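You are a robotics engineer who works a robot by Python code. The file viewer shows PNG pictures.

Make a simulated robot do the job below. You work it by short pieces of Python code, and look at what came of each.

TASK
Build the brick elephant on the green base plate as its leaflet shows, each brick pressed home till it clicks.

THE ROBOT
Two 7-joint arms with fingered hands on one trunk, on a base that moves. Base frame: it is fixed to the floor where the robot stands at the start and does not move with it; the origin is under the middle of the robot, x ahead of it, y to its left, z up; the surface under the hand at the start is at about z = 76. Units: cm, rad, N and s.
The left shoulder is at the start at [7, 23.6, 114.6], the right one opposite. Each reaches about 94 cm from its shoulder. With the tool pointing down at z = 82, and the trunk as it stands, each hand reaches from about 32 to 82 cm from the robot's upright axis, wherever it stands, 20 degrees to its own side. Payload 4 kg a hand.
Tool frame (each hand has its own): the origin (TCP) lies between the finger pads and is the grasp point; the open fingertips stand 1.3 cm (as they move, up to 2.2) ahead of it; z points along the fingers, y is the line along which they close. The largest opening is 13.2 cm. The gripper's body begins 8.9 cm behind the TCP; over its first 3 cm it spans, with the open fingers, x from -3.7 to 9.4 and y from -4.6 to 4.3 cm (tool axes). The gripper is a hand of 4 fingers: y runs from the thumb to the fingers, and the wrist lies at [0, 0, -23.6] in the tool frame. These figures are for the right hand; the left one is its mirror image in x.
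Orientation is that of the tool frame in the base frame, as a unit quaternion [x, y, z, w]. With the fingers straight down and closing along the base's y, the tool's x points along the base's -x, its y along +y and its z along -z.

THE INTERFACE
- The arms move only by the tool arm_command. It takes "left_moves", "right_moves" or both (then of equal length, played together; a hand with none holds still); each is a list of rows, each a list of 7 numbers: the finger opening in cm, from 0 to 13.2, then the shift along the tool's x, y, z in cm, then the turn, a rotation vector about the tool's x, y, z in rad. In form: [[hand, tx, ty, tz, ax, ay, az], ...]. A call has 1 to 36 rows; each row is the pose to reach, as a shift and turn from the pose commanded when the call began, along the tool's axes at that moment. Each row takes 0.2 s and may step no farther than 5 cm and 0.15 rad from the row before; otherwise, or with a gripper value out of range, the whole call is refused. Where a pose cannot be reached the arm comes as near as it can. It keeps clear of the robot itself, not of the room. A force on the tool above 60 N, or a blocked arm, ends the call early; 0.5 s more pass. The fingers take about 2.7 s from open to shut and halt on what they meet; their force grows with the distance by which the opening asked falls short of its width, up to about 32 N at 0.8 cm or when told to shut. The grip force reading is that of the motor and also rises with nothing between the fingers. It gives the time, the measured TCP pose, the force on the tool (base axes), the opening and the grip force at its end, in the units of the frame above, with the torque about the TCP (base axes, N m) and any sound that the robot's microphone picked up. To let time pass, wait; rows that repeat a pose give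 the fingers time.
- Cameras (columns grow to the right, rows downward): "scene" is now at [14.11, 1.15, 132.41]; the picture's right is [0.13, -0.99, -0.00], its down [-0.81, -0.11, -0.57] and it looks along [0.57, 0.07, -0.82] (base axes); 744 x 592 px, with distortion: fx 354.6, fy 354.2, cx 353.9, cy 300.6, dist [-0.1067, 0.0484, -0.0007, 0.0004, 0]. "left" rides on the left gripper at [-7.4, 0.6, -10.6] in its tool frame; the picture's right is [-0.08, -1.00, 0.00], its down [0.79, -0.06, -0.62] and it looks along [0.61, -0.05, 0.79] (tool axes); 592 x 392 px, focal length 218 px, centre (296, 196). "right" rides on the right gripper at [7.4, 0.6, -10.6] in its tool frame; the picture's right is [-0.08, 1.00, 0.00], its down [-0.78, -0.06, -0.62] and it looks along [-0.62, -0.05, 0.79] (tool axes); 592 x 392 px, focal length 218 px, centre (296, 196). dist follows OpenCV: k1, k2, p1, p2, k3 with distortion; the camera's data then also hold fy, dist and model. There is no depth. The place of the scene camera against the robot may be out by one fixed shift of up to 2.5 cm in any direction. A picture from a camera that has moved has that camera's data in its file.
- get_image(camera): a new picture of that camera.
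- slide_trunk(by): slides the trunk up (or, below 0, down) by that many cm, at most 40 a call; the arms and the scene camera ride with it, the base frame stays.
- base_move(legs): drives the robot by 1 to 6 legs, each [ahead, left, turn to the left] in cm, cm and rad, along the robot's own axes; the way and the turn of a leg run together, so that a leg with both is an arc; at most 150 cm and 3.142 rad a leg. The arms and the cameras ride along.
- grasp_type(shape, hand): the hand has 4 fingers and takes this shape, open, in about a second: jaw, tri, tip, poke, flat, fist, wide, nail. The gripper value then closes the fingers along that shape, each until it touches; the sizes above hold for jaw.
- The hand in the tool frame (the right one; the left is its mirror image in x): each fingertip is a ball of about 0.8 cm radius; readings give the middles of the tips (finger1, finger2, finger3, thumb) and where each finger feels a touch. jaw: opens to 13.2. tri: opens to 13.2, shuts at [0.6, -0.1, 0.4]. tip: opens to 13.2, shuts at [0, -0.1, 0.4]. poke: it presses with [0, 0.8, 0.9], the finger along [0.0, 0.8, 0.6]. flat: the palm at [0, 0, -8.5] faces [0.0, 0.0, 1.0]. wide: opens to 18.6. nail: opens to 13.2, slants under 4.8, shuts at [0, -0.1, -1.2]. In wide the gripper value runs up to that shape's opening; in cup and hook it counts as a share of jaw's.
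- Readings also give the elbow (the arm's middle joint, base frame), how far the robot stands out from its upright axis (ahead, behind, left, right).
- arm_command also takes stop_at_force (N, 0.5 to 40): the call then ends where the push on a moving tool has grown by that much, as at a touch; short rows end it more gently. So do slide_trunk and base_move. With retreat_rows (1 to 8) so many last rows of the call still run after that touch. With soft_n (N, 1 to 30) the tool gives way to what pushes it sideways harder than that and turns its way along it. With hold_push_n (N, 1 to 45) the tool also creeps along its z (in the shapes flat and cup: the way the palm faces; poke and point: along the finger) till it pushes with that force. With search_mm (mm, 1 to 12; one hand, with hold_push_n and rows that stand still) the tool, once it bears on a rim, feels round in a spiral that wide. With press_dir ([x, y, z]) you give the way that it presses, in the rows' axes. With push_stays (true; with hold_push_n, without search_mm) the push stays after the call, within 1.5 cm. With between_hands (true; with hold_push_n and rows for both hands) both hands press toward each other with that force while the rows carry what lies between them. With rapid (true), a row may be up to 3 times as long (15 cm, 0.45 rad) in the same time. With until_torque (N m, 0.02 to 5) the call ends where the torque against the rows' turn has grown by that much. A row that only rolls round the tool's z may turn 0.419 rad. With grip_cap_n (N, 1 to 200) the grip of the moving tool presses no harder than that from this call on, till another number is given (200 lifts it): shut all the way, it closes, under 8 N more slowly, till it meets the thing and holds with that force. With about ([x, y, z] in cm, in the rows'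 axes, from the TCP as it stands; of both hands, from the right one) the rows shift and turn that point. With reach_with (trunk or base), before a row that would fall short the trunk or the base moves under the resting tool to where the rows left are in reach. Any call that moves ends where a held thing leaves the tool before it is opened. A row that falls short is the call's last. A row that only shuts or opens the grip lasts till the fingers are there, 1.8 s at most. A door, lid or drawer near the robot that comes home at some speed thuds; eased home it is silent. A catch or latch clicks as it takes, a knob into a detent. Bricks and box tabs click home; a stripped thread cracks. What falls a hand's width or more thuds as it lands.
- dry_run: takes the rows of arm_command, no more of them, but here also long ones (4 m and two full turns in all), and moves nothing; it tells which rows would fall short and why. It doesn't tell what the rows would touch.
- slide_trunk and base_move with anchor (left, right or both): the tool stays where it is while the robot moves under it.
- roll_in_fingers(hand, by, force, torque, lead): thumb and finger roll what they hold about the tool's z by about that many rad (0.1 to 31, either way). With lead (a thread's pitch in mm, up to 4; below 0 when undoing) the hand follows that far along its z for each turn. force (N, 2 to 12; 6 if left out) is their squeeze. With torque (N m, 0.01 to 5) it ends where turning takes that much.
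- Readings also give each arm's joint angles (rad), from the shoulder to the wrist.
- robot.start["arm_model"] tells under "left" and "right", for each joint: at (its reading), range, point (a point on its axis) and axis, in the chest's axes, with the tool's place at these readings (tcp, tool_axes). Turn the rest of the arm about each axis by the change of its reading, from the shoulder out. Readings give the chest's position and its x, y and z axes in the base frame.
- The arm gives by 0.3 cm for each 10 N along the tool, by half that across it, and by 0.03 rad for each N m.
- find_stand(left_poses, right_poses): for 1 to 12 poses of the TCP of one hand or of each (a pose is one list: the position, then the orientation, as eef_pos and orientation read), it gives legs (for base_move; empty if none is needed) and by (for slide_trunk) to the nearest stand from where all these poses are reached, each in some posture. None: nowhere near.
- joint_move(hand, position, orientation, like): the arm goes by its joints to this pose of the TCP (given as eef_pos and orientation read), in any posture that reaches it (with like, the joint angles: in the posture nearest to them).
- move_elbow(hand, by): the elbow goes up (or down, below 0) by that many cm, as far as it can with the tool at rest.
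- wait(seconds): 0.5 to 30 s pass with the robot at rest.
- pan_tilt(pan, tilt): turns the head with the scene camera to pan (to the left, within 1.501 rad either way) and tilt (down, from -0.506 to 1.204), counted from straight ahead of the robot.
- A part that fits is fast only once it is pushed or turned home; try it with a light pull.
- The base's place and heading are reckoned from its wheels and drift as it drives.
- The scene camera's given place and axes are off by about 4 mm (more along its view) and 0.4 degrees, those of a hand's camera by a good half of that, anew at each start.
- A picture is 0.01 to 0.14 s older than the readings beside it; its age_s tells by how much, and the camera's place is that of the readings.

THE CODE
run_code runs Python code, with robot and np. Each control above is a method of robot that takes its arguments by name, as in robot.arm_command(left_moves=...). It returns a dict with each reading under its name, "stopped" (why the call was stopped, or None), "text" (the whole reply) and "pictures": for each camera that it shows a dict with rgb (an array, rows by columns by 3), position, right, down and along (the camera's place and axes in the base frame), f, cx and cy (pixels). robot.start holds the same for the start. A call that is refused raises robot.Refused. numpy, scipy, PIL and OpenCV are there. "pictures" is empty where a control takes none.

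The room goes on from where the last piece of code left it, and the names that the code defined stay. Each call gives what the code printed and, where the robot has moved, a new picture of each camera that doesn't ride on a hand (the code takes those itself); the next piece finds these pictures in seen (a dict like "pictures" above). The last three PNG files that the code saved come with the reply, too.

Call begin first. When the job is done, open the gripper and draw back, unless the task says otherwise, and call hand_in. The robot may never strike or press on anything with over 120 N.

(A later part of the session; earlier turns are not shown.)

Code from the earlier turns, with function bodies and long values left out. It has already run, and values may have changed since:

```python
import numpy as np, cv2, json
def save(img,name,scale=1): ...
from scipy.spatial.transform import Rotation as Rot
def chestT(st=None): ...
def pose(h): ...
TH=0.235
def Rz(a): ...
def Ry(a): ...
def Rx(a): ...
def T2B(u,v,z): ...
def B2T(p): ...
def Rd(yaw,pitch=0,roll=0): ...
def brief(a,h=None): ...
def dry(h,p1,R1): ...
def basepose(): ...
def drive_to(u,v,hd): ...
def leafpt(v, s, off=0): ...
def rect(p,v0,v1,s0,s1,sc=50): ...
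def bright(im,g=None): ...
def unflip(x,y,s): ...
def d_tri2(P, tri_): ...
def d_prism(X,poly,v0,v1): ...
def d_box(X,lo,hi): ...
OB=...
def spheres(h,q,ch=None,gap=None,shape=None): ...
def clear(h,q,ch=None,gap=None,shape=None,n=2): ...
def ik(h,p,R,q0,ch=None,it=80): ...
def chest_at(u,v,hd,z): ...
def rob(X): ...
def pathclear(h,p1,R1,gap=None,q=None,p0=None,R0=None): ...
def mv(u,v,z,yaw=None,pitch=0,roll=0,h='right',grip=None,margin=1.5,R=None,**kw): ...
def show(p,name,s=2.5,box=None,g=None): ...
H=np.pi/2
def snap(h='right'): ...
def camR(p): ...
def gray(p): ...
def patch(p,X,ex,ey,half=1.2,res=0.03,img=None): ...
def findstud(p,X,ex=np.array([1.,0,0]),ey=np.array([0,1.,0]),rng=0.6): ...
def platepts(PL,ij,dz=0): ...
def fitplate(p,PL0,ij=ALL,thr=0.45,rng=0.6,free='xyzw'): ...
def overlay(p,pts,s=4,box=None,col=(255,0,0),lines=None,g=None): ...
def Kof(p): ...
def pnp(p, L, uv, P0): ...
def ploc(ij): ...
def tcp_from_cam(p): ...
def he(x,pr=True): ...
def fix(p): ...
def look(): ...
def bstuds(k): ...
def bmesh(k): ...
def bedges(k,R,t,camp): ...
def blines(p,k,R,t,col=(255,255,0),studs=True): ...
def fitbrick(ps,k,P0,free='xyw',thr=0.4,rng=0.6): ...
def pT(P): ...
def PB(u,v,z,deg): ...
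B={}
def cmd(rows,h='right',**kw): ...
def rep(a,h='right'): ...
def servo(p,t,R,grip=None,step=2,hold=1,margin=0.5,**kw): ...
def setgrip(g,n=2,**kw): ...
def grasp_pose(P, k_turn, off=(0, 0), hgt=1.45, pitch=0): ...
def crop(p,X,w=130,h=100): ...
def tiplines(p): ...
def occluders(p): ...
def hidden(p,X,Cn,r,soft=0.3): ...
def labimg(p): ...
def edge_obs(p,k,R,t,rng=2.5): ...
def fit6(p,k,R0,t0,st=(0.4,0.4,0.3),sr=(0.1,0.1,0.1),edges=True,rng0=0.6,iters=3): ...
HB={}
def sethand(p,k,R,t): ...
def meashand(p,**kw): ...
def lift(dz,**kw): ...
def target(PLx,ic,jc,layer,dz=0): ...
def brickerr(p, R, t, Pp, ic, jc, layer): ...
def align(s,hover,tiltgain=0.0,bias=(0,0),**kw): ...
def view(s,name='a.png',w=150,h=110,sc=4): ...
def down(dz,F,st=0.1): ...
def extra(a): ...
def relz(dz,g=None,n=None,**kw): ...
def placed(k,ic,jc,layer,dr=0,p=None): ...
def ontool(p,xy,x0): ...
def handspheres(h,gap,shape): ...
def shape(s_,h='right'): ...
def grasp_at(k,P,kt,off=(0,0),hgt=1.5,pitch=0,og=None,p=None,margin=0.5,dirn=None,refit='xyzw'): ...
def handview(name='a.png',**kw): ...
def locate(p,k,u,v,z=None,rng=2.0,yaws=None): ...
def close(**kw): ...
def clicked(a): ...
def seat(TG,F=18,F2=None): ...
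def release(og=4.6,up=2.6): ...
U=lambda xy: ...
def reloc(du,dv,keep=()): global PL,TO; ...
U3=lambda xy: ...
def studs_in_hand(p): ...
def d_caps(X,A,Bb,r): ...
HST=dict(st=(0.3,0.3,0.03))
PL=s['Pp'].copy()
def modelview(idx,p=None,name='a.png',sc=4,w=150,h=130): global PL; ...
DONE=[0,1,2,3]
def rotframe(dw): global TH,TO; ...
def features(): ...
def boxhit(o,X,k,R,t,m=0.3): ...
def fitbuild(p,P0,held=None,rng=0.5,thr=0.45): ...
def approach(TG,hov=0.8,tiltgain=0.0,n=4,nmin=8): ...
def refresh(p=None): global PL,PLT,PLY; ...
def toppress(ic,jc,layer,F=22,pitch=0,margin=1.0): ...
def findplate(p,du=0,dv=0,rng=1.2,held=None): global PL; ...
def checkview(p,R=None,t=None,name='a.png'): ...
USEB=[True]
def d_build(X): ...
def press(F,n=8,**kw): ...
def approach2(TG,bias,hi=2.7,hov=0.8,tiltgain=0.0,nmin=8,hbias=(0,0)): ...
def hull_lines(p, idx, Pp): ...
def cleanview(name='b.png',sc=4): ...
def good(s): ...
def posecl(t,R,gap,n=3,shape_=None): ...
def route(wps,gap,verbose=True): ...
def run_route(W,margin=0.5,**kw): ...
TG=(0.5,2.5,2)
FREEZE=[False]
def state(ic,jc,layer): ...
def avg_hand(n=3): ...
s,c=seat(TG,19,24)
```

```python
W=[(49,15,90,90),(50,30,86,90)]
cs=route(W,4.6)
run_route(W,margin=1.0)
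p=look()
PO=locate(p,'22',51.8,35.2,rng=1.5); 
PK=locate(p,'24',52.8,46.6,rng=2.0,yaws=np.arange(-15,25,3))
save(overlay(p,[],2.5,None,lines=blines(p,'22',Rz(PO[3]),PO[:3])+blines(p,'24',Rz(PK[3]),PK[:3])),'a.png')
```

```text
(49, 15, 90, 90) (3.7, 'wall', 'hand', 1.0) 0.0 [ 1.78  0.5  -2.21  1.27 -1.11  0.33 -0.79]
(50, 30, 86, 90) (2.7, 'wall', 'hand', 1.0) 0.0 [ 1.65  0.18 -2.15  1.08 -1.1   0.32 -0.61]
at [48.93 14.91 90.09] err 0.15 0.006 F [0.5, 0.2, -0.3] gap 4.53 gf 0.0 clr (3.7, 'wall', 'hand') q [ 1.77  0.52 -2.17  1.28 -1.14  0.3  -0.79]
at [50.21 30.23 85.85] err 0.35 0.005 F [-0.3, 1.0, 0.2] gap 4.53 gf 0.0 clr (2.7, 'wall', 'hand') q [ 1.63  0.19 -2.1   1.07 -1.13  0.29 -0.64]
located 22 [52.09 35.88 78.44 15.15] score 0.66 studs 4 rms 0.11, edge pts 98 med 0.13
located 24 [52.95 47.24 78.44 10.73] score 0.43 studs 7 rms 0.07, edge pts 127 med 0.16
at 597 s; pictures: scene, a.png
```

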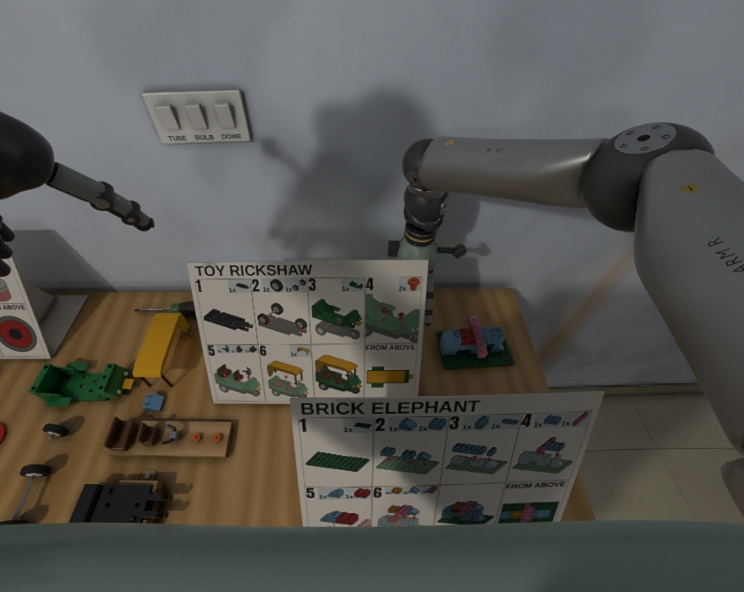

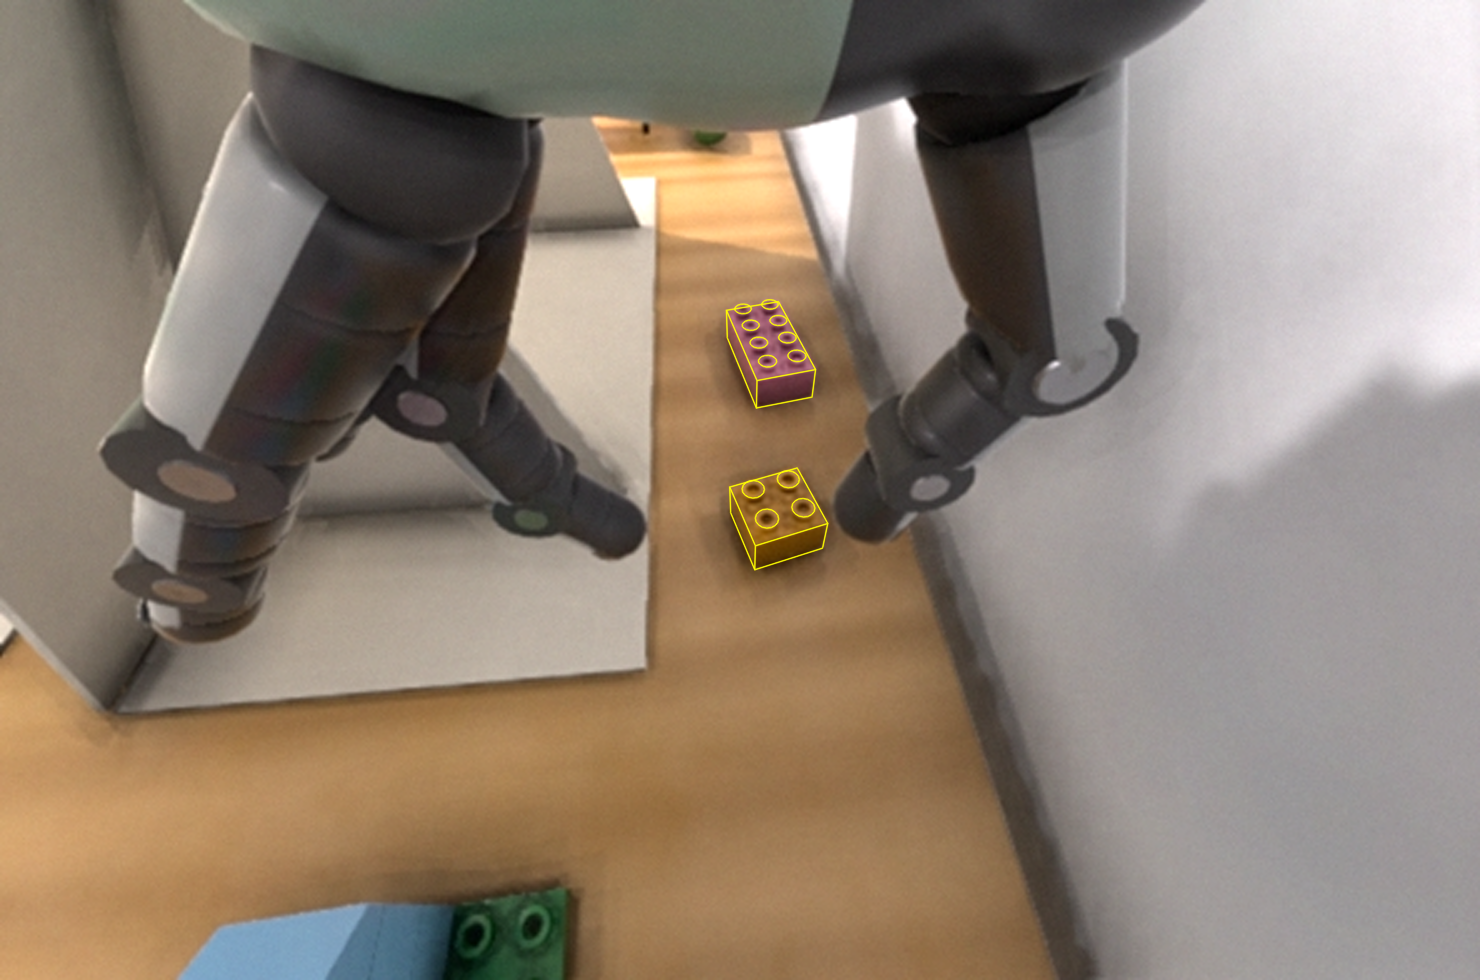

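```python
L=[(np.array([T2B(58,20,76.08),T2B(58,70,76.08)]),(255,0,0)),(np.array([T2B(27.4,38,76),T2B(45.3,38,76),T2B(39,38,97)]),(0,255,0)),(np.array([T2B(27.4,62.2,76),T2B(45.5,62.2,76),T2B(39,62.2,97)]),(0,255,0)),(np.array([T2B(27.8,29.5,76),T2B(35,29.5,89.3)]),(0,0,255))]
save(overlay(p,[],2.5,None,lines=L),'a.png')
for pit in (0.05,0.1,0.15,0.2):
    t,R=grasp_pose(PK,0,(0,0),1.5,pit); print(pit,B2T(t),posecl(t,R,7.6))
```

```text
0.05 [52.91 47.32 77.96] ([(1.0, 'rickcard', 'wrist'), (2.5, 'rickgus', 'hand'), (4.2, 'wall', 'hand')], 3.36, 0.11)
0.1 [52.89 47.31 77.96] ([(2.1, 'rickcard', 'wrist'), (3.1, 'wall', 'hand'), (4.1, 'rickgus', 'hand')], 1.6, 0.051)
0.15 [52.87 47.31 77.96] ([(1.3, 'rickcard', 'wrist'), (1.9, 'wall', 'hand'), (5.4, 'rickgus', 'hand')], 0.0, 0.0)
0.2 [52.85 47.3  77.96] ([(1.5, 'rickcard', 'wrist'), (2.6, 'wall', 'hand'), (5.2, 'rickgus', 'hand')], 0.0, 0.0)
at 597 s; pictures: a.png
```

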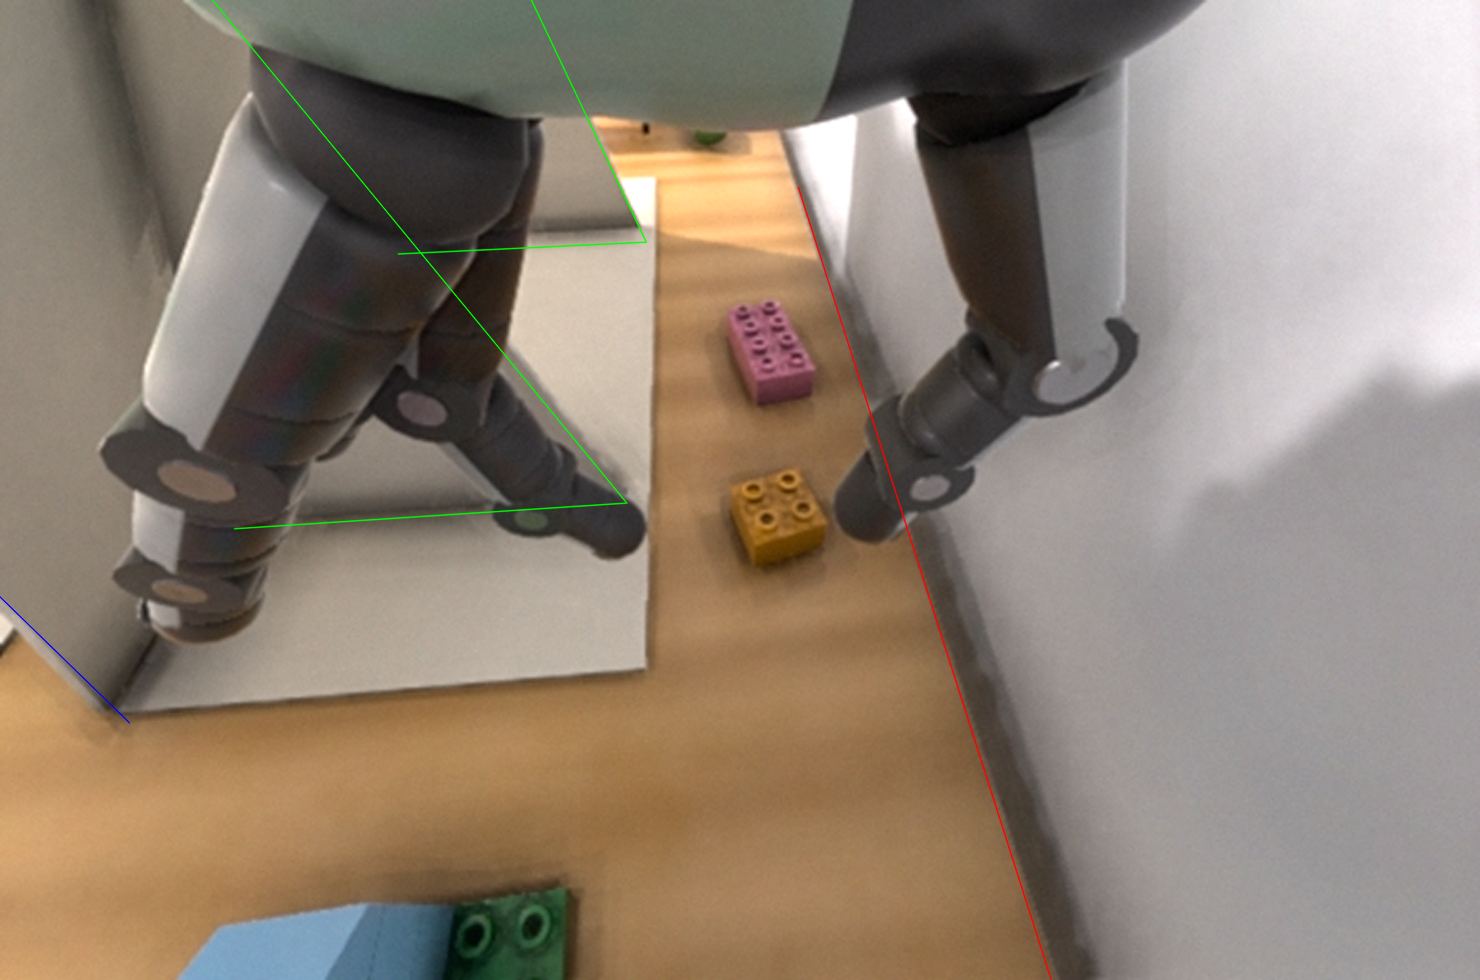

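```python
print(chestT()[1],B2T(chestT()[1]))
def route_at(ch,wps,gap,q,verbose=True):
    out=[];prev=None
    for w in wps:
        u,v,z,psi=w[:4]; pit=w[4] if len(w)>4 else 0
        p1=T2B(u,v,z); R1=Rd(TH+np.radians(psi),pit)
        if prev is None: q,e1,e2=ik('right',p1,R1,q,ch); prev=(p1,R1); continue
        p0,R0=prev; rv=Rot.from_matrix(R0.T@R1).as_rotvec(); n=max(2,int(np.linalg.norm(p1-p0)/1.0),int(np.linalg.norm(rv)/0.08)); worst=(99,); we=0
        for i in range(1,n+1):
            q,e1,e2=ik('right',p0+(p1-p0)*i/n,R0@Rot.from_rotvec(rv*i/n).as_matrix(),q,ch,it=25); we=max(we,e1,e2*30)
            cc=clear('right',q,ch,gap=gap,n=2)
            if cc[0][0]<worst[0]: worst=cc[0]+(round(i/n,2),cc[1])
        out.append(worst); prev=(p1,R1)
        if verbose: print(w,worst,round(we,2),np.round(q,2))
    return out
q0=np.array([2.5,0.7,-2.1,2.2,-1.3,0.7,-0.2])
zc=chestT()[1][2]
for sv in (60,68):
    print('stand',sv); ch=chest_at(-13,sv,0,zc)
    route_at(ch,[(28,sv-20,117,90),(42,48,113,60),(51,48,108,40),(52.3,48,102,38),(52.3,48,90,38),(52.3,47.5,84,35,0.08),(52.8,47.3,81,10.7,0.12),(52.9,47.3,77.96,10.7,0.12)],7.6,q0)
```

```text
[ 20.53 -17.96 127.28] [-13.26  42.6  127.28]
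stand 60
(42, 48, 113, 60) (9.0, 'rickcard', 'hand', 1.0, (10.9, 'wall', 'hand')) 0.0 [ 2.27  0.33 -2.12  1.62 -1.26  0.64  0.15]
(51, 48, 108, 40) (3.0, 'wall', 'hand', 1.0, (4.9, 'rickcard', 'hand')) 0.0 [ 2.08  0.15 -2.22  1.18 -1.25  0.68  0.26]
(52.3, 48, 102, 38) (0.9, 'rickcard', 'hand', 0.83, (1.9, 'wall', 'hand')) 0.01 [ 1.96  0.14 -2.24  1.13 -1.18  0.61  0.31]
(52.3, 48, 90, 38) (1.1, 'rickcard', 'hand', 0.08, (1.6, 'wall', 'hand')) 0.01 [ 1.75  0.13 -2.27  1.07 -1.04  0.47  0.35]
(52.3, 47.5, 84, 35, 0.08) (1.7, 'wall', 'hand', 0.17, (2.3, 'rickcard', 'hand')) 0.0 [ 1.65  0.2  -2.25  1.12 -0.91  0.32  0.41]
(52.8, 47.3, 81, 10.7, 0.12) (1.7, 'wall', 'hand', 0.8, (4.0, 'rickcard', 'wrist')) 0.0 [ 1.55  0.21 -2.16  1.08 -0.94  0.17  0.78]
(52.9, 47.3, 77.96, 10.7, 0.12) (1.6, 'wall', 'hand', 0.33, (3.7, 'rickcard', 'wrist')) 0.0 [ 1.49  0.18 -2.18  1.   -0.9   0.17  0.76]
stand 68
(42, 48, 113, 60) (9.0, 'rickcard', 'hand', 1.0, (10.9, 'wall', 'hand')) 0.0 [ 2.31  0.49 -2.19  1.67 -1.29  0.62  0.01]
(51, 48, 108, 40) (3.0, 'wall', 'hand', 1.0, (4.9, 'rickcard', 'hand')) 0.0 [ 2.1   0.31 -2.26  1.24 -1.26  0.64  0.15]
(52.3, 48, 102, 38) (0.9, 'rickcard', 'hand', 0.83, (1.9, 'wall', 'hand')) 0.01 [ 1.99  0.3  -2.27  1.19 -1.19  0.58  0.2 ]
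(52.3, 48, 90, 38) (1.1, 'rickcard', 'hand', 0.08, (1.6, 'wall', 'hand')) 0.01 [ 1.78  0.29 -2.29  1.14 -1.03  0.44  0.24]
(52.3, 47.5, 84, 35, 0.08) (1.7, 'wall', 'hand', 0.17, (2.3, 'rickcard', 'hand')) 0.0 [ 1.67  0.36 -2.27  1.17 -0.9   0.31  0.3 ]
(52.8, 47.3, 81, 10.7, 0.12) (1.7, 'wall', 'hand', 0.8, (4.0, 'rickcard', 'wrist')) 0.0 [ 1.57  0.37 -2.17  1.14 -0.92  0.17  0.67]
(52.9, 47.3, 77.96, 10.7, 0.12) (1.6, 'wall', 'hand', 0.33, (3.7, 'rickcard', 'wrist')) 0.0 [ 1.51  0.34 -2.19  1.07 -0.88  0.17  0.65]
at 597 s; pictures: none, as the robot has not moved
```

```python
def handcl(u,v,z,psi,pit,gap,shape_='tip',roll=0):
    S=handspheres('right',gap,shape_); R=Rd(np.radians(psi),pit,roll); X=S[:,:3]@R.T+[u,v,z]
    X=np.vstack([X,R@[0,0,-23.6]+[u,v,z]]); r=np.r_[S[:,3],4.0]
    return min((round(float((f(X)-r).min()),2),k) for k,f in OB.items())
for z in (108,105,102,100,98,96,94,92,90,88,86,84,82):
    best=max(((handcl(u,49,z,psi,pit,7.6)),u,psi,pit) for u in np.arange(49,54,0.5) for psi in range(10,75,5) for pit in (0,0.1))
    print(z,best)
```

```text
108 ((5.22, 'wall'), np.float64(49.0), 10, 0.1)
105 ((3.72, 'wall'), np.float64(50.5), 10, 0.1)
102 ((3.22, 'wall'), np.float64(51.0), 10, 0.1)
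100 ((3.22, 'wall'), np.float64(51.0), 10, 0.1)
98 ((2.9, 'rickcard'), np.float64(50.0), 10, 0)
96 ((2.33, 'rickcard'), np.float64(51.5), 40, 0)
94 ((2.05, 'wall'), np.float64(51.5), 50, 0)
92 ((1.97, 'rickcard'), np.float64(50.5), 65, 0)
90 ((2.43, 'rickcard'), np.float64(50.0), 70, 0.1)
88 ((2.9, 'wall'), np.float64(50.0), 65, 0.1)
86 ((3.22, 'rickcard'), np.float64(49.5), 60, 0)
84 ((3.55, 'wall'), np.float64(50.0), 50, 0)
82 ((3.64, 'rickgus'), np.float64(50.0), 45, 0)
at 597 s; pictures: none, as the robot has not moved
```

```python
B['org']=PO.copy(); B['pk24']=PK.copy(); POT=pT(PO).copy(); PKT=pT(PK).copy()
SLOT=[(46,49,113,30),(50.3,49,106,12,0.05),(50.5,49,100,12,0.05),(50.6,49,98,18,0),(51.4,49,96,40,0),(51.5,49,94,50,0),(50.7,49,92,63,0),(50.3,49,89,65,0.05),(50.3,48.5,85,55,0.03),(51,48,82.5,35,0.08),(52.6,47.3,81.5,10.7,0.12)]
ch=chest_at(-13,64,0,zc)
route_at(ch,[(28,44,117,90)]+SLOT,7.6,q0)
mv(48,16,90,H); mv(38,14,114,H); mv(28,22,117,H)
drive_to(-13,64,0)
mv(44,40,113,H)
```

```text
(46, 49, 113, 30) (7.6, 'switch', 'hand', 1.0, (7.6, 'wall', 'hand')) 0.0 [ 2.22  0.32 -2.15  1.44 -1.32  0.65  0.49]
(50.3, 49, 106, 12, 0.05) (3.4, 'wall', 'hand', 1.0, (4.3, 'rickcard', 'hand')) 0.01 [ 2.05  0.31 -2.14  1.33 -1.24  0.5   0.78]
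(50.5, 49, 100, 12, 0.05) (2.7, 'rickcard', 'hand', 0.5, (3.3, 'wall', 'hand')) 0.01 [ 1.95  0.31 -2.16  1.34 -1.16  0.42  0.81]
(50.6, 49, 98, 18, 0) (2.6, 'rickcard', 'hand', 1.0, (2.6, 'wall', 'hand')) 0.0 [ 1.91  0.26 -2.2   1.26 -1.15  0.48  0.68]
(51.4, 49, 96, 40, 0) (2.2, 'rickcard', 'hand', 0.5, (2.6, 'wall', 'hand')) 0.0 [ 1.91  0.22 -2.3   1.23 -1.05  0.52  0.33]
(51.5, 49, 94, 50, 0) (2.1, 'rickcard', 'hand', 1.0, (2.1, 'wall', 'hand')) 0.0 [ 1.89  0.2  -2.34  1.22 -0.99  0.52  0.18]
(50.7, 49, 92, 63, 0) (2.0, 'rickcard', 'hand', 0.5, (2.0, 'wall', 'hand')) 0.0 [ 1.88  0.2  -2.39  1.27 -0.92  0.51  0.01]
(50.3, 49, 89, 65, 0.05) (2.2, 'rickcard', 'hand', 0.33, (2.2, 'wall', 'hand')) 0.0 [ 1.83  0.25 -2.38  1.3  -0.84  0.44 -0.01]
(50.3, 48.5, 85, 55, 0.03) (2.6, 'wall', 'hand', 0.25, (3.2, 'rickcard', 'hand')) 0.0 [ 1.74  0.23 -2.37  1.23 -0.85  0.39  0.13]
(51, 48, 82.5, 35, 0.08) (3.2, 'wall', 'hand', 0.25, (3.8, 'rickcard', 'hand')) 0.0 [ 1.66  0.28 -2.29  1.21 -0.86  0.28  0.41]
(52.6, 47.3, 81.5, 10.7, 0.12) (1.9, 'wall', 'hand', 1.0, (3.7, 'rickcard', 'wrist')) 0.0 [ 1.59  0.29 -2.2   1.15 -0.91  0.18  0.76]
at [47.79 15.74 90.01] err 0.33 0.006 F [0.0, 0.9, -0.4] gap 4.53 gf 0.0 clr (2.7, 'wall', 'hand') q [ 1.77  0.55 -2.14  1.35 -1.14  0.26 -0.76]
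at [ 38.08  14.08 113.96] err 0.12 0.005 F [-0.3, -0.4, 0.9] gap 4.53 gf 0.1 clr (5.5, 'wall', 'hand') q [ 2.44  0.7  -2.27  1.79 -1.36  0.6  -0.64]
at [ 27.91  21.95 116.81] err 0.22 0.010 F [0.2, 0.1, 0.5] gap 4.53 gf 0.1 clr (13.4, 'elcard', 'hand') q [ 2.59  0.69 -2.13  2.16 -1.29  0.7  -0.21]
base T [-13.02  64.02   0.  ] 0.00012269073928528051 None
at [ 44.17  39.8  112.78] err 0.34 0.006 F [0.3, 0.2, -0.8] gap 4.53 gf 0.0 clr (8.3, 'rickcard', 'hand') q [ 2.36  0.51 -2.32  1.61 -1.24  0.66 -0.62]
at 606 s; pictures: scene
```

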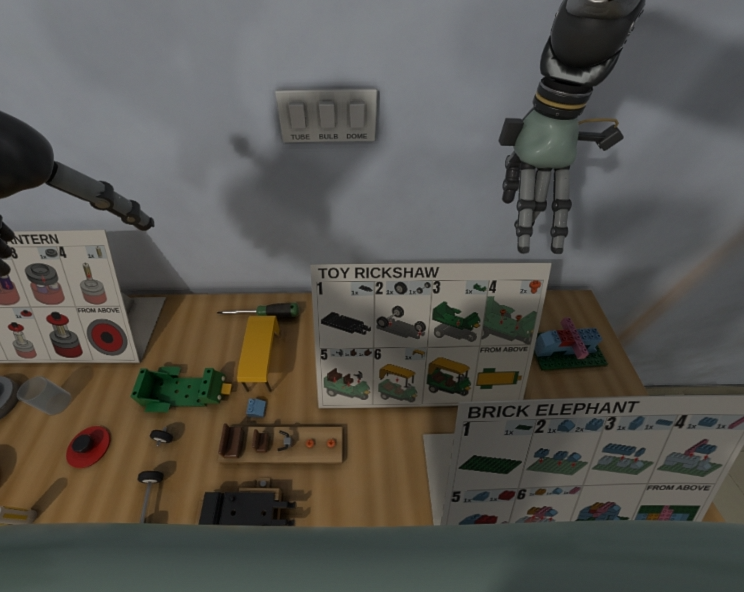

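```python
run_route([(46,49,113,30),(49.5,49,106,12,0.05)],grip=7.6)
p=look()
PO=locate(p,'22',*POT[:2],rng=1.5,yaws=np.arange(9,22,3)); PK=locate(p,'24',*PKT[:2],rng=1.5,yaws=np.arange(5,17,3))
L=[(np.array([T2B(58,20,76.08),T2B(58,70,76.08)]),(255,0,0)),(np.array([T2B(42.5,v,103.1) for v in np.linspace(30,70,20)]),(0,0,255))]
save(overlay(p,[],2.5,None,lines=L+blines(p,'22',Rz(PO[3]),PO[:3])+blines(p,'24',Rz(PK[3]),PK[:3])),'a.png')
```

```text
at [ 45.86  49.06 113.01] err 0.15 0.003 F [-0.4, -0.5, -0.5] gap 7.58 gf 0.0 clr (7.6, 'switch', 'hand') q [ 2.26  0.33 -2.19  1.48 -1.28  0.67  0.52]
at [ 49.64  48.94 106.07] err 0.17 0.006 F [-0.8, -0.9, 0.3] gap 7.58 gf 0.0 clr (3.8, 'rickcard', 'hand') q [ 2.09  0.34 -2.15  1.4  -1.22  0.51  0.82]
located 22 [52.23 36.26 78.53 15.4 ] score 0.53 studs 4 rms 0.15, edge pts 87 med 0.23
located 24 [53.07 47.48 78.42 10.91] score 0.51 studs 8 rms 0.08, edge pts 122 med 0.22
at 610 s; pictures: scene, a.png
```

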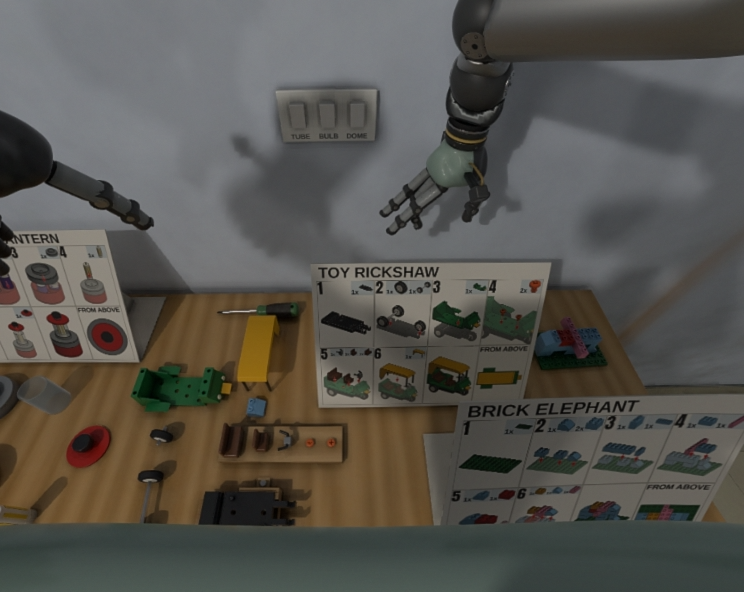

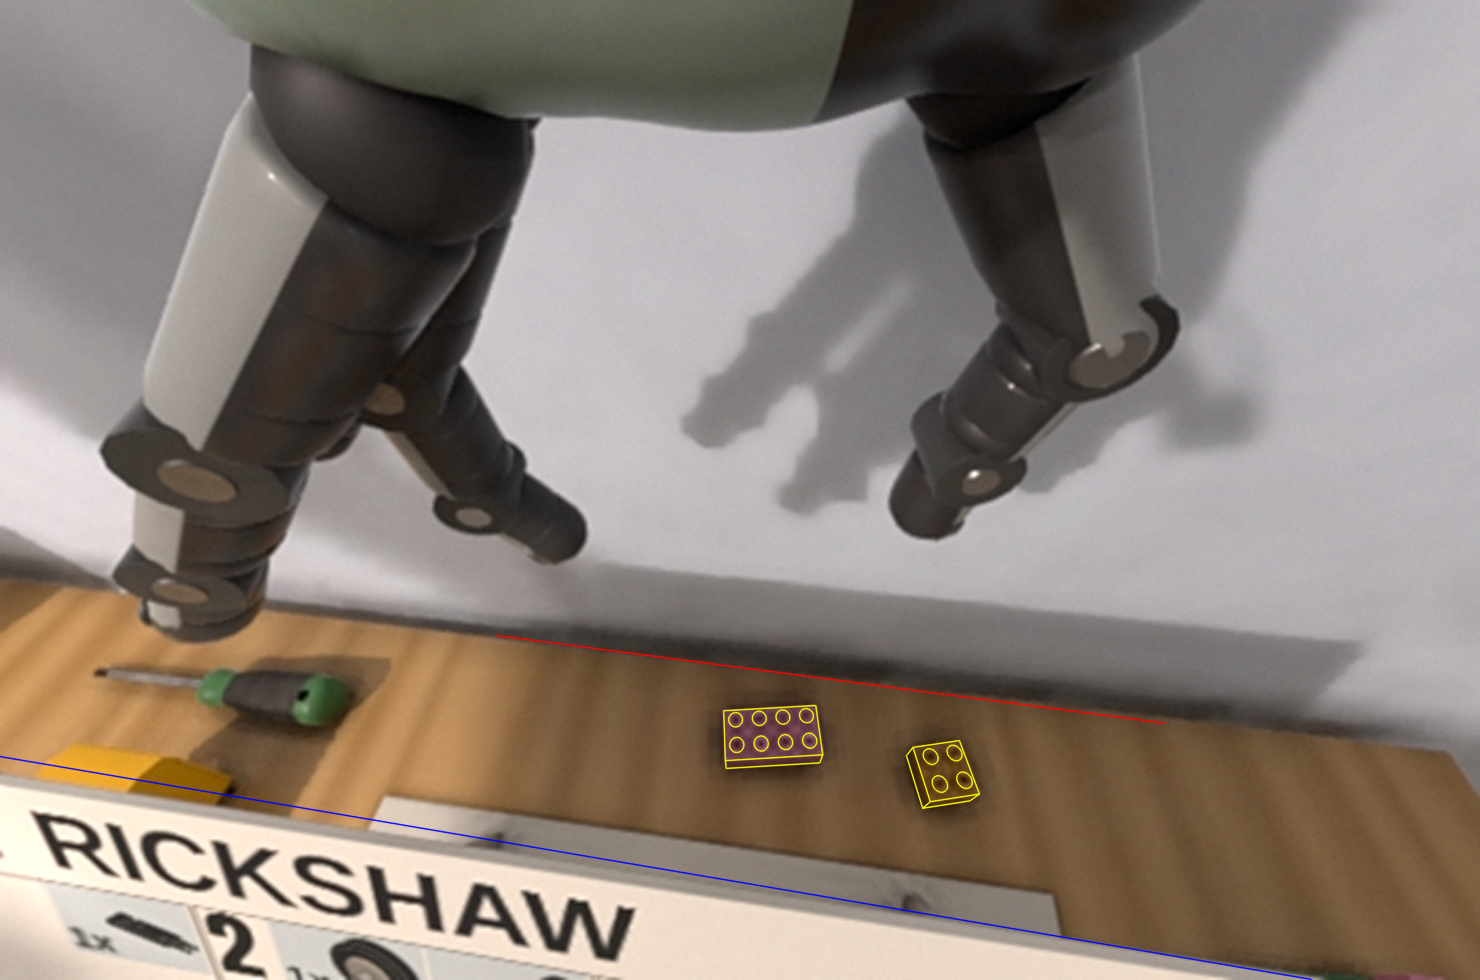

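```python
run_route(SLOT[1:],margin=1.0,step=1.5,astep=0.1,stop_at_force=3)
p=look(); PK=locate(p,'24',53.05,47.45,rng=1.0,yaws=np.arange(5,17,3))
save(overlay(p,[],2.5,None,lines=blines(p,'24',Rz(PK[3]),PK[:3])),'a.png')
```

```text
at [ 50.24  49.02 106.03] err 0.07 0.004 F [-0.7, -0.7, -0.4] gap 7.58 gf 0.2 clr (3.4, 'wall', 'hand') q [ 2.08  0.32 -2.16  1.37 -1.22  0.52  0.8 ]
at [ 50.54  49.03 100.03] err 0.06 0.004 F [0.4, -0.3, -0.6] gap 7.58 gf 0.0 clr (2.7, 'rickcard', 'hand') q [ 1.98  0.32 -2.19  1.37 -1.13  0.44  0.84]
at [50.48 49.01 98.  ] err 0.13 0.005 F [0.5, 0.0, -0.4] gap 7.58 gf 0.1 clr (2.6, 'rickcard', 'hand') q [ 1.95  0.27 -2.23  1.31 -1.12  0.48  0.71]
at [51.46 49.15 95.88] err 0.20 0.003 F [0.8, 0.7, 0.4] gap 7.58 gf 0.0 clr (2.1, 'rickcard', 'hand') q [ 1.89  0.25 -2.24  1.24 -1.1   0.48  0.3 ]
at [51.7  48.94 94.06] err 0.22 0.011 F [-0.4, -0.3, -0.1] gap 7.58 gf 0.2 clr (2.1, 'rickcard', 'hand') q [ 1.84  0.25 -2.21  1.21 -1.12  0.44  0.11]
at [50.46 48.9  91.95] err 0.26 0.002 F [0.3, -0.4, -0.3] gap 7.58 gf 0.0 clr (1.9, 'wall', 'hand') q [ 1.8   0.29 -2.18  1.26 -1.11  0.36 -0.11]
at [50.36 49.12 88.94] err 0.15 0.006 F [-0.4, -0.3, 0.4] gap 7.58 gf 0.2 clr (2.2, 'rickcard', 'hand') q [ 1.74  0.32 -2.17  1.28 -1.03  0.32 -0.14]
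at [50.34 48.4  85.15] err 0.18 0.004 F [-0.3, -0.2, 0.2] gap 7.58 gf 0.1 clr (2.7, 'wall', 'hand') q [ 1.66  0.31 -2.16  1.21 -1.03  0.27 -0.  ]
at [50.9  48.08 82.41] err 0.16 0.007 F [0.6, 0.3, -0.2] gap 7.58 gf 0.0 clr (3.2, 'wall', 'hand') q [ 1.57  0.35 -2.07  1.19 -1.01  0.14  0.29]
at [52.67 47.23 81.51] err 0.10 0.009 F [-0.7, 0.6, 0.3] gap 7.58 gf 0.0 clr (1.9, 'wall', 'hand') q [ 1.51  0.35 -2.01  1.13 -1.03  0.07  0.64]
located 24 [52.97 47.33 78.47 10.88] score 0.72 studs 8 rms 0.10, edge pts 100 med 0.21
at 626 s; pictures: scene, a.png
```

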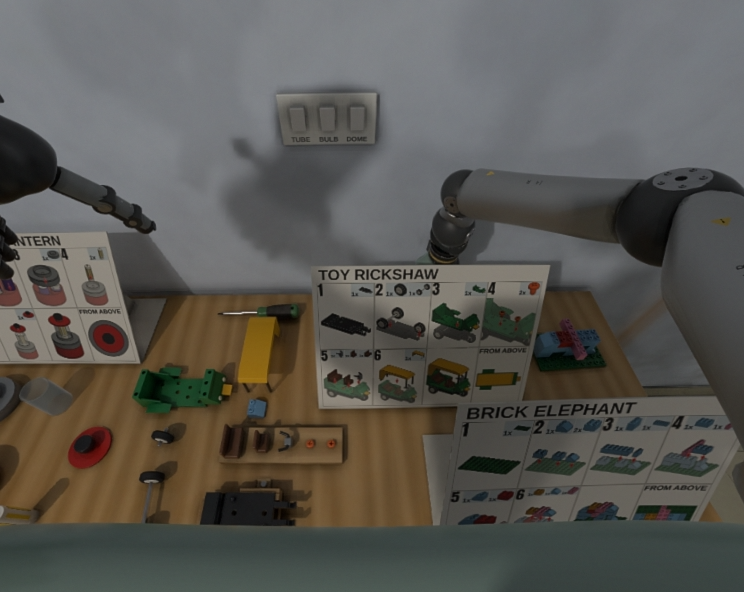

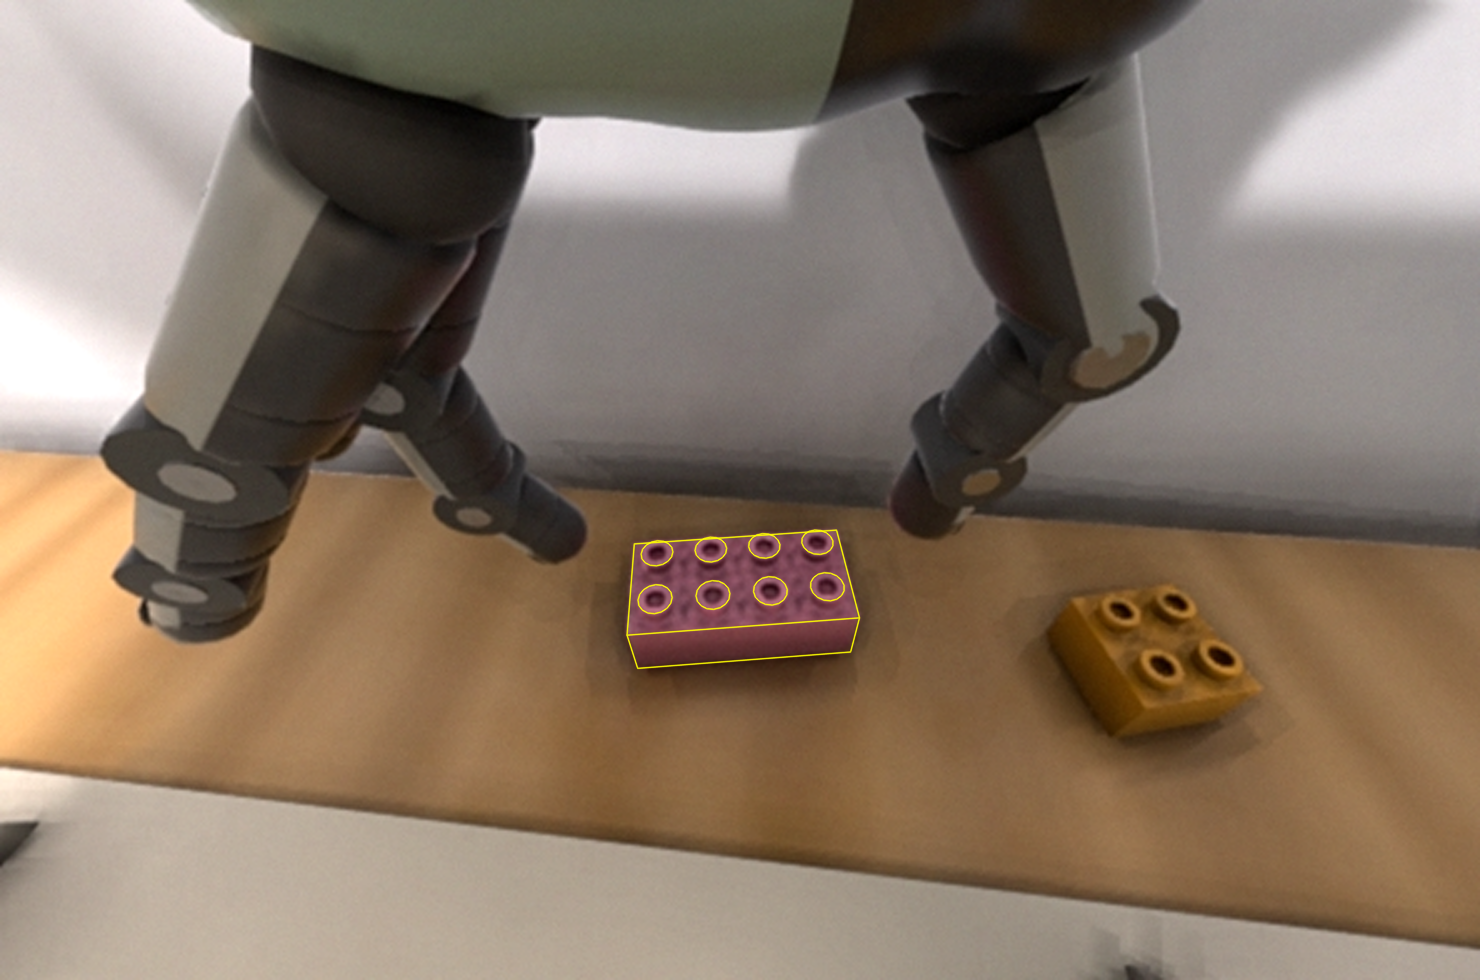

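```python
p,Rb,tb=grasp_at('24',PK,0,off=(0,0),hgt=1.52,pitch=0.12,og=7.6,p=p,margin=0.8)
a=close(grip_cap_n=200)
handview(None,**HST)
lift(1.5)
im=handview('a.png',**HST)
```

```text
at [52.95 47.47 79.54] F [0.0, 0.3, 0.0] M [-0.03, 0.0, 0.02] gap 7.58 gf 0.0 
brick [53.01 47.33 78.42 10.81] studs 8 rms 0.11, edge pts 91 med 0.19
at [52.98 47.63 77.85] F [0.0, 0.7, -0.5] M [0.01, 0.01, 0.04] gap 7.58 gf 0.1 
pinch point in brick frame [0.04 0.04 1.47] studs 8 rms 0.09, edge pts 87 med 0.25
at [52.98 47.61 77.85] F [0.6, 0.3, 0.1] M [-0.01, -0.02, -0.03] gap 5.59 gf 32.1 
at [52.98 47.61 77.85] F [0.4, -0.4, 0.2] M [0.0, -0.03, 0.01] gap 5.59 gf 31.5 
at [52.98 47.62 77.85] F [-0.3, 0.2, 0.1] M [0.02, 0.02, -0.01] gap 5.59 gf 31.9 
at [52.98 47.62 77.85] F [0.2, 0.8, -0.9] M [-0.02, -0.01, 0.0] gap 5.59 gf 32.4 
  touch [None, [0.0, 3.19, 0.56], None, [-0.03, -3.15, 0.29]] tips [[2.27, 8.18, 0.18], [-0.02, 3.63, 0.49], [-2.32, 8.09, 0.32], [-0.01, -3.75, 0.35]]
in hand [-0.09  0.05 -0.57] moved [-0.02  0.17 -0.06] turned deg [ 0.01 -0.7  -0.03] studs 8 rms 0.06, edge pts 76 med 0.18
  tilt of brick deg 1.4
at [53.03 47.47 79.38] F [0.2, 0.9, 0.0] M [-0.02, 0.06, 0.0] gap 5.59 gf 31.8 
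in hand [-0.09  0.05 -0.57] moved [ 0.    0.   -0.01] turned deg [-0.01  0.48 -0.01] studs 8 rms 0.09, edge pts 91 med 0.11
  tilt of brick deg 1.0
at 633 s; pictures: scene, a.png
```

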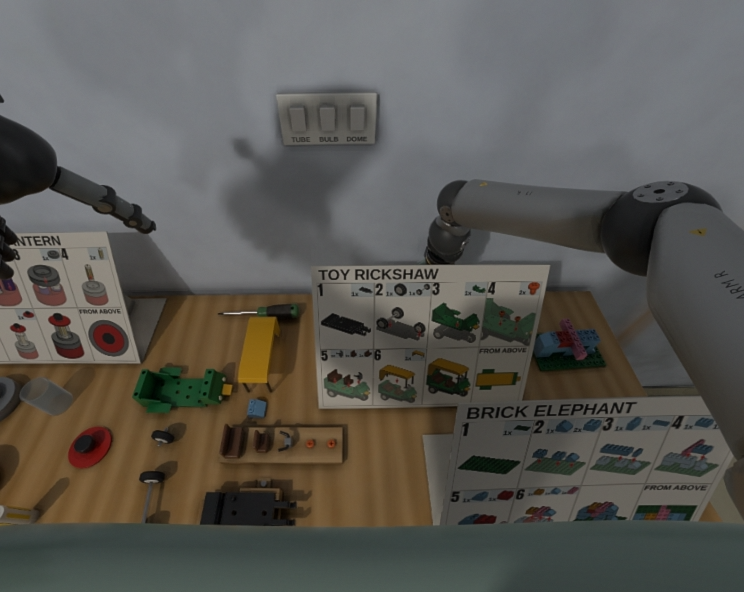

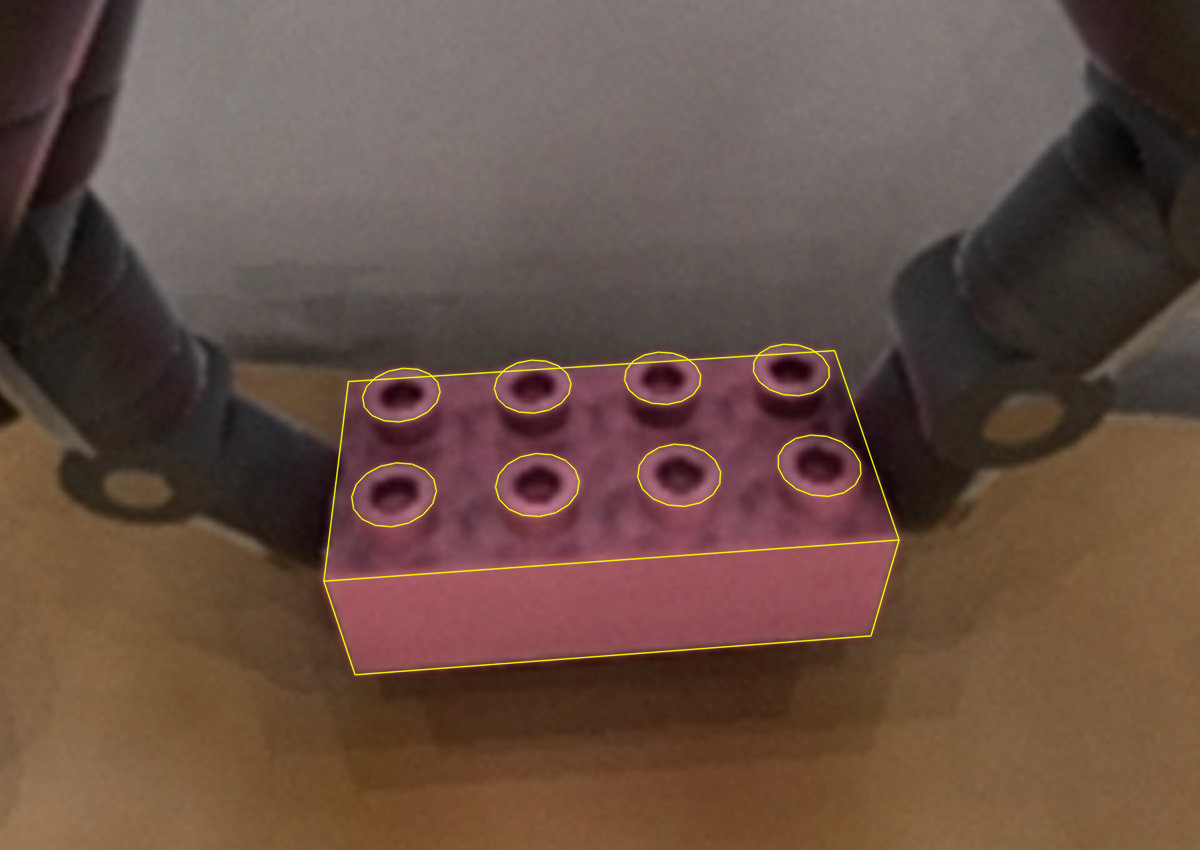

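```python
run_route(SLOT[::-1][:-1],margin=1.0,step=1.5,astep=0.1,stop_at_force=3,silent=True)
run_route([SLOT[0],(30,44,117,90)])
handview(None,**HST)
drive_to(-13,42,0); mv(38,15,114,H); mv(40,14,92,H,0.12)
p=look(); R,t=meashand(p,**HST); findplate(p,held=('24',R,t)); checkview(p,R,t)
```

```text
at [ 45.99  48.94 113.01] err 0.06 0.010 F [-0.3, 0.1, -0.5] gap 5.59 gf 31.8 clr (4.1, 'wall', 'hand') q [ 2.22  0.34 -2.14  1.48 -1.31  0.62  0.51]
at [ 30.12  44.07 116.94] err 0.15 0.008 F [0.4, 0.8, 0.4] gap 5.59 gf 31.6 clr (8.8, 'switch', 'hand') q [ 2.55  0.69 -2.13  2.13 -1.29  0.67 -0.24]
in hand [-0.13  0.06 -0.55] moved [-0.05  0.01  0.03] turned deg [ 0.52 -0.22  0.22] studs 8 rms 0.18, edge pts 99 med 0.30
  tilt of brick deg 5.5
base T [-12.95  42.25   0.  ] 0.0021226907392852823 None
at [ 37.9   14.83 113.87] err 0.24 0.002 F [0.3, -0.1, -1.3] gap 5.59 gf 32.1 clr (13.9, 'elcard', 'hand') q [ 2.46  0.69 -2.31  1.86 -1.29  0.59 -0.56]
at [40.17 14.12 92.07] err 0.22 0.007 F [-1.0, 0.1, -0.4] gap 5.59 gf 32.6 clr (7.7, 'build', 'hand') q [ 1.87  0.84 -2.17  1.76 -1.07  0.2  -0.68]
in hand [-0.12  0.05 -0.57] moved [ 0.01 -0.01 -0.02] turned deg [-0.01  0.81 -0.02] studs 8 rms 0.13, edge pts 94 med 0.18
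plate off by [0.11 0.13] yaw 0.2313040300708309 z 77.17427904657328 32 0.2166840340197454
at 658 s; pictures: scene, a.png
```

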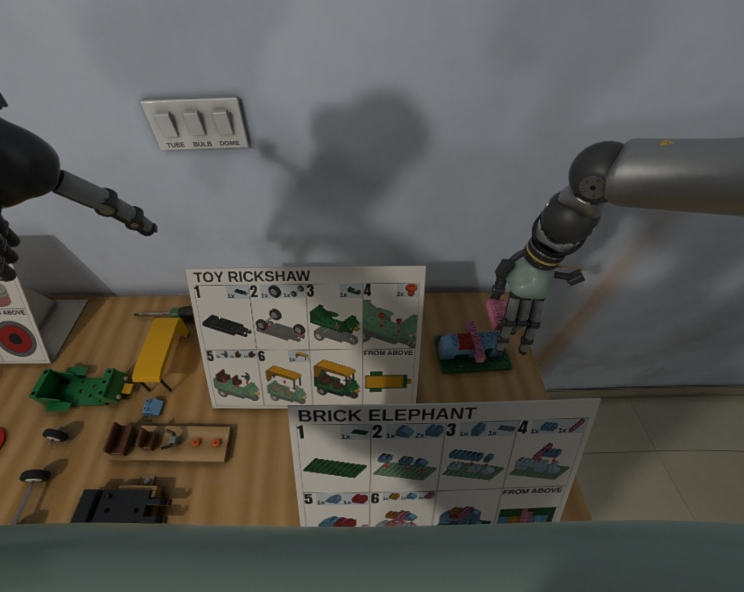

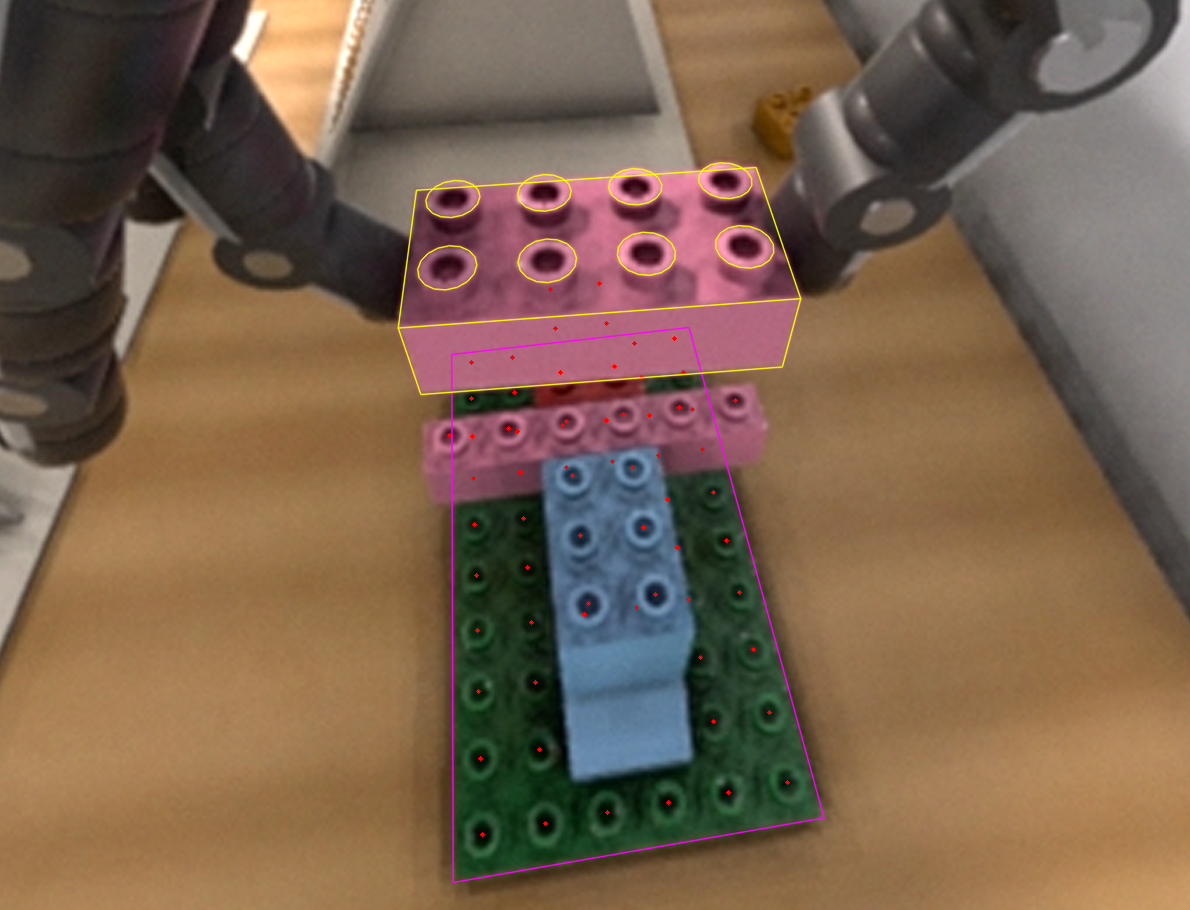

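```python
import glob,os
print(sorted(glob.glob('*.png'),key=os.path.getmtime))
for n_ in ('V1','V2','V3','V4','V5','V6','V7','L0','L1','LP','La','Lb','S0','S1','S2','S3','S4','Sl','Sn','Sx'):
    x=globals()[n_]; print(n_,type(x), (list(x.keys())[:8], B2T(x['position']) if 'position' in x else None) if isinstance(x,dict) else getattr(x,'shape',len(x) if hasattr(x,'__len__') else x))
```

```text
['l.png', 'r.png', 's.png', 'c.png', 'b.png', 'a.png']
V1 <class 'dict'> (['position', 'right', 'down', 'along', 'f', 'cx', 'cy', 'age_s'], array([ 22.71,  83.49, 108.03]))
V2 <class 'dict'> (['position', 'right', 'down', 'along', 'f', 'cx', 'cy', 'age_s'], array([ 35.71,  82.2 , 107.42]))
V3 <class 'dict'> (['position', 'right', 'down', 'along', 'f', 'cx', 'cy', 'age_s'], array([35.02, 82.94, 96.7 ]))
V4 <class 'dict'> (['position', 'right', 'down', 'along', 'f', 'cx', 'cy', 'age_s'], array([43.55, 67.8 , 93.18]))
V5 <class 'dict'> (['position', 'right', 'down', 'along', 'f', 'cx', 'cy', 'age_s'], array([  6.24,  58.34, 100.63]))
V6 <class 'dict'> (['position', 'right', 'down', 'along', 'f', 'cx', 'cy', 'age_s'], array([ 34.48,  99.31, 104.57]))
V7 <class 'dict'> (['position', 'right', 'down', 'along', 'f', 'cx', 'cy', 'age_s'], array([24.28, 62.05, 98.54]))
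L0 <class 'dict'> (['position', 'right', 'down', 'along', 'f', 'cx', 'cy', 'age_s'], array([ 27.41,  69.43, 111.14]))
L1 <class 'dict'> (['position', 'right', 'down', 'along', 'f', 'cx', 'cy', 'age_s'], array([ 27.52,  69.32, 141.4 ]))
LP <class 'dict'> (['23', '4', '78', '56'], None)
La <class 'dict'> (['position', 'right', 'down', 'along', 'f', 'cx', 'cy', 'age_s'], array([ 23.14,  57.35, 131.46]))
Lb <class 'dict'> (['position', 'right', 'down', 'along', 'f', 'cx', 'cy', 'age_s'], array([ 18.04,  75.67, 131.23]))
S0 <class 'dict'> (['position', 'right', 'down', 'along', 'f', 'cx', 'cy', 'fy'], array([-14.11,  62.82, 132.41]))
S1 <class 'dict'> (['position', 'right', 'down', 'along', 'f', 'cx', 'cy', 'fy'], array([-14.76,  68.68, 132.93]))
S2 <class 'dict'> (['position', 'right', 'down', 'along', 'f', 'cx', 'cy', 'fy'], array([-16.42,  56.5 , 133.9 ]))
S3 <class 'dict'> (['position', 'right', 'down', 'along', 'f', 'cx', 'cy', 'fy'], array([-14.96,  59.06, 162.93]))
S4 <class 'dict'> (['position', 'right', 'down', 'along', 'f', 'cx', 'cy', 'fy'], array([-21.7 ,  53.63, 164.95]))
Sl <class 'dict'> (['position', 'right', 'down', 'along', 'f', 'cx', 'cy', 'fy'], array([  0.32,  88.51, 143.66]))
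Sn <class 'dict'> (['position', 'right', 'down', 'along', 'f', 'cx', 'cy', 'fy'], array([  0.71,  39.58, 144.14]))
Sx <class 'dict'> (['position', 'right', 'down', 'along', 'f', 'cx', 'cy', 'fy'], array([-18.4 ,  39.13, 152.58]))
at 658 s; pictures: none, as the robot has not moved
```

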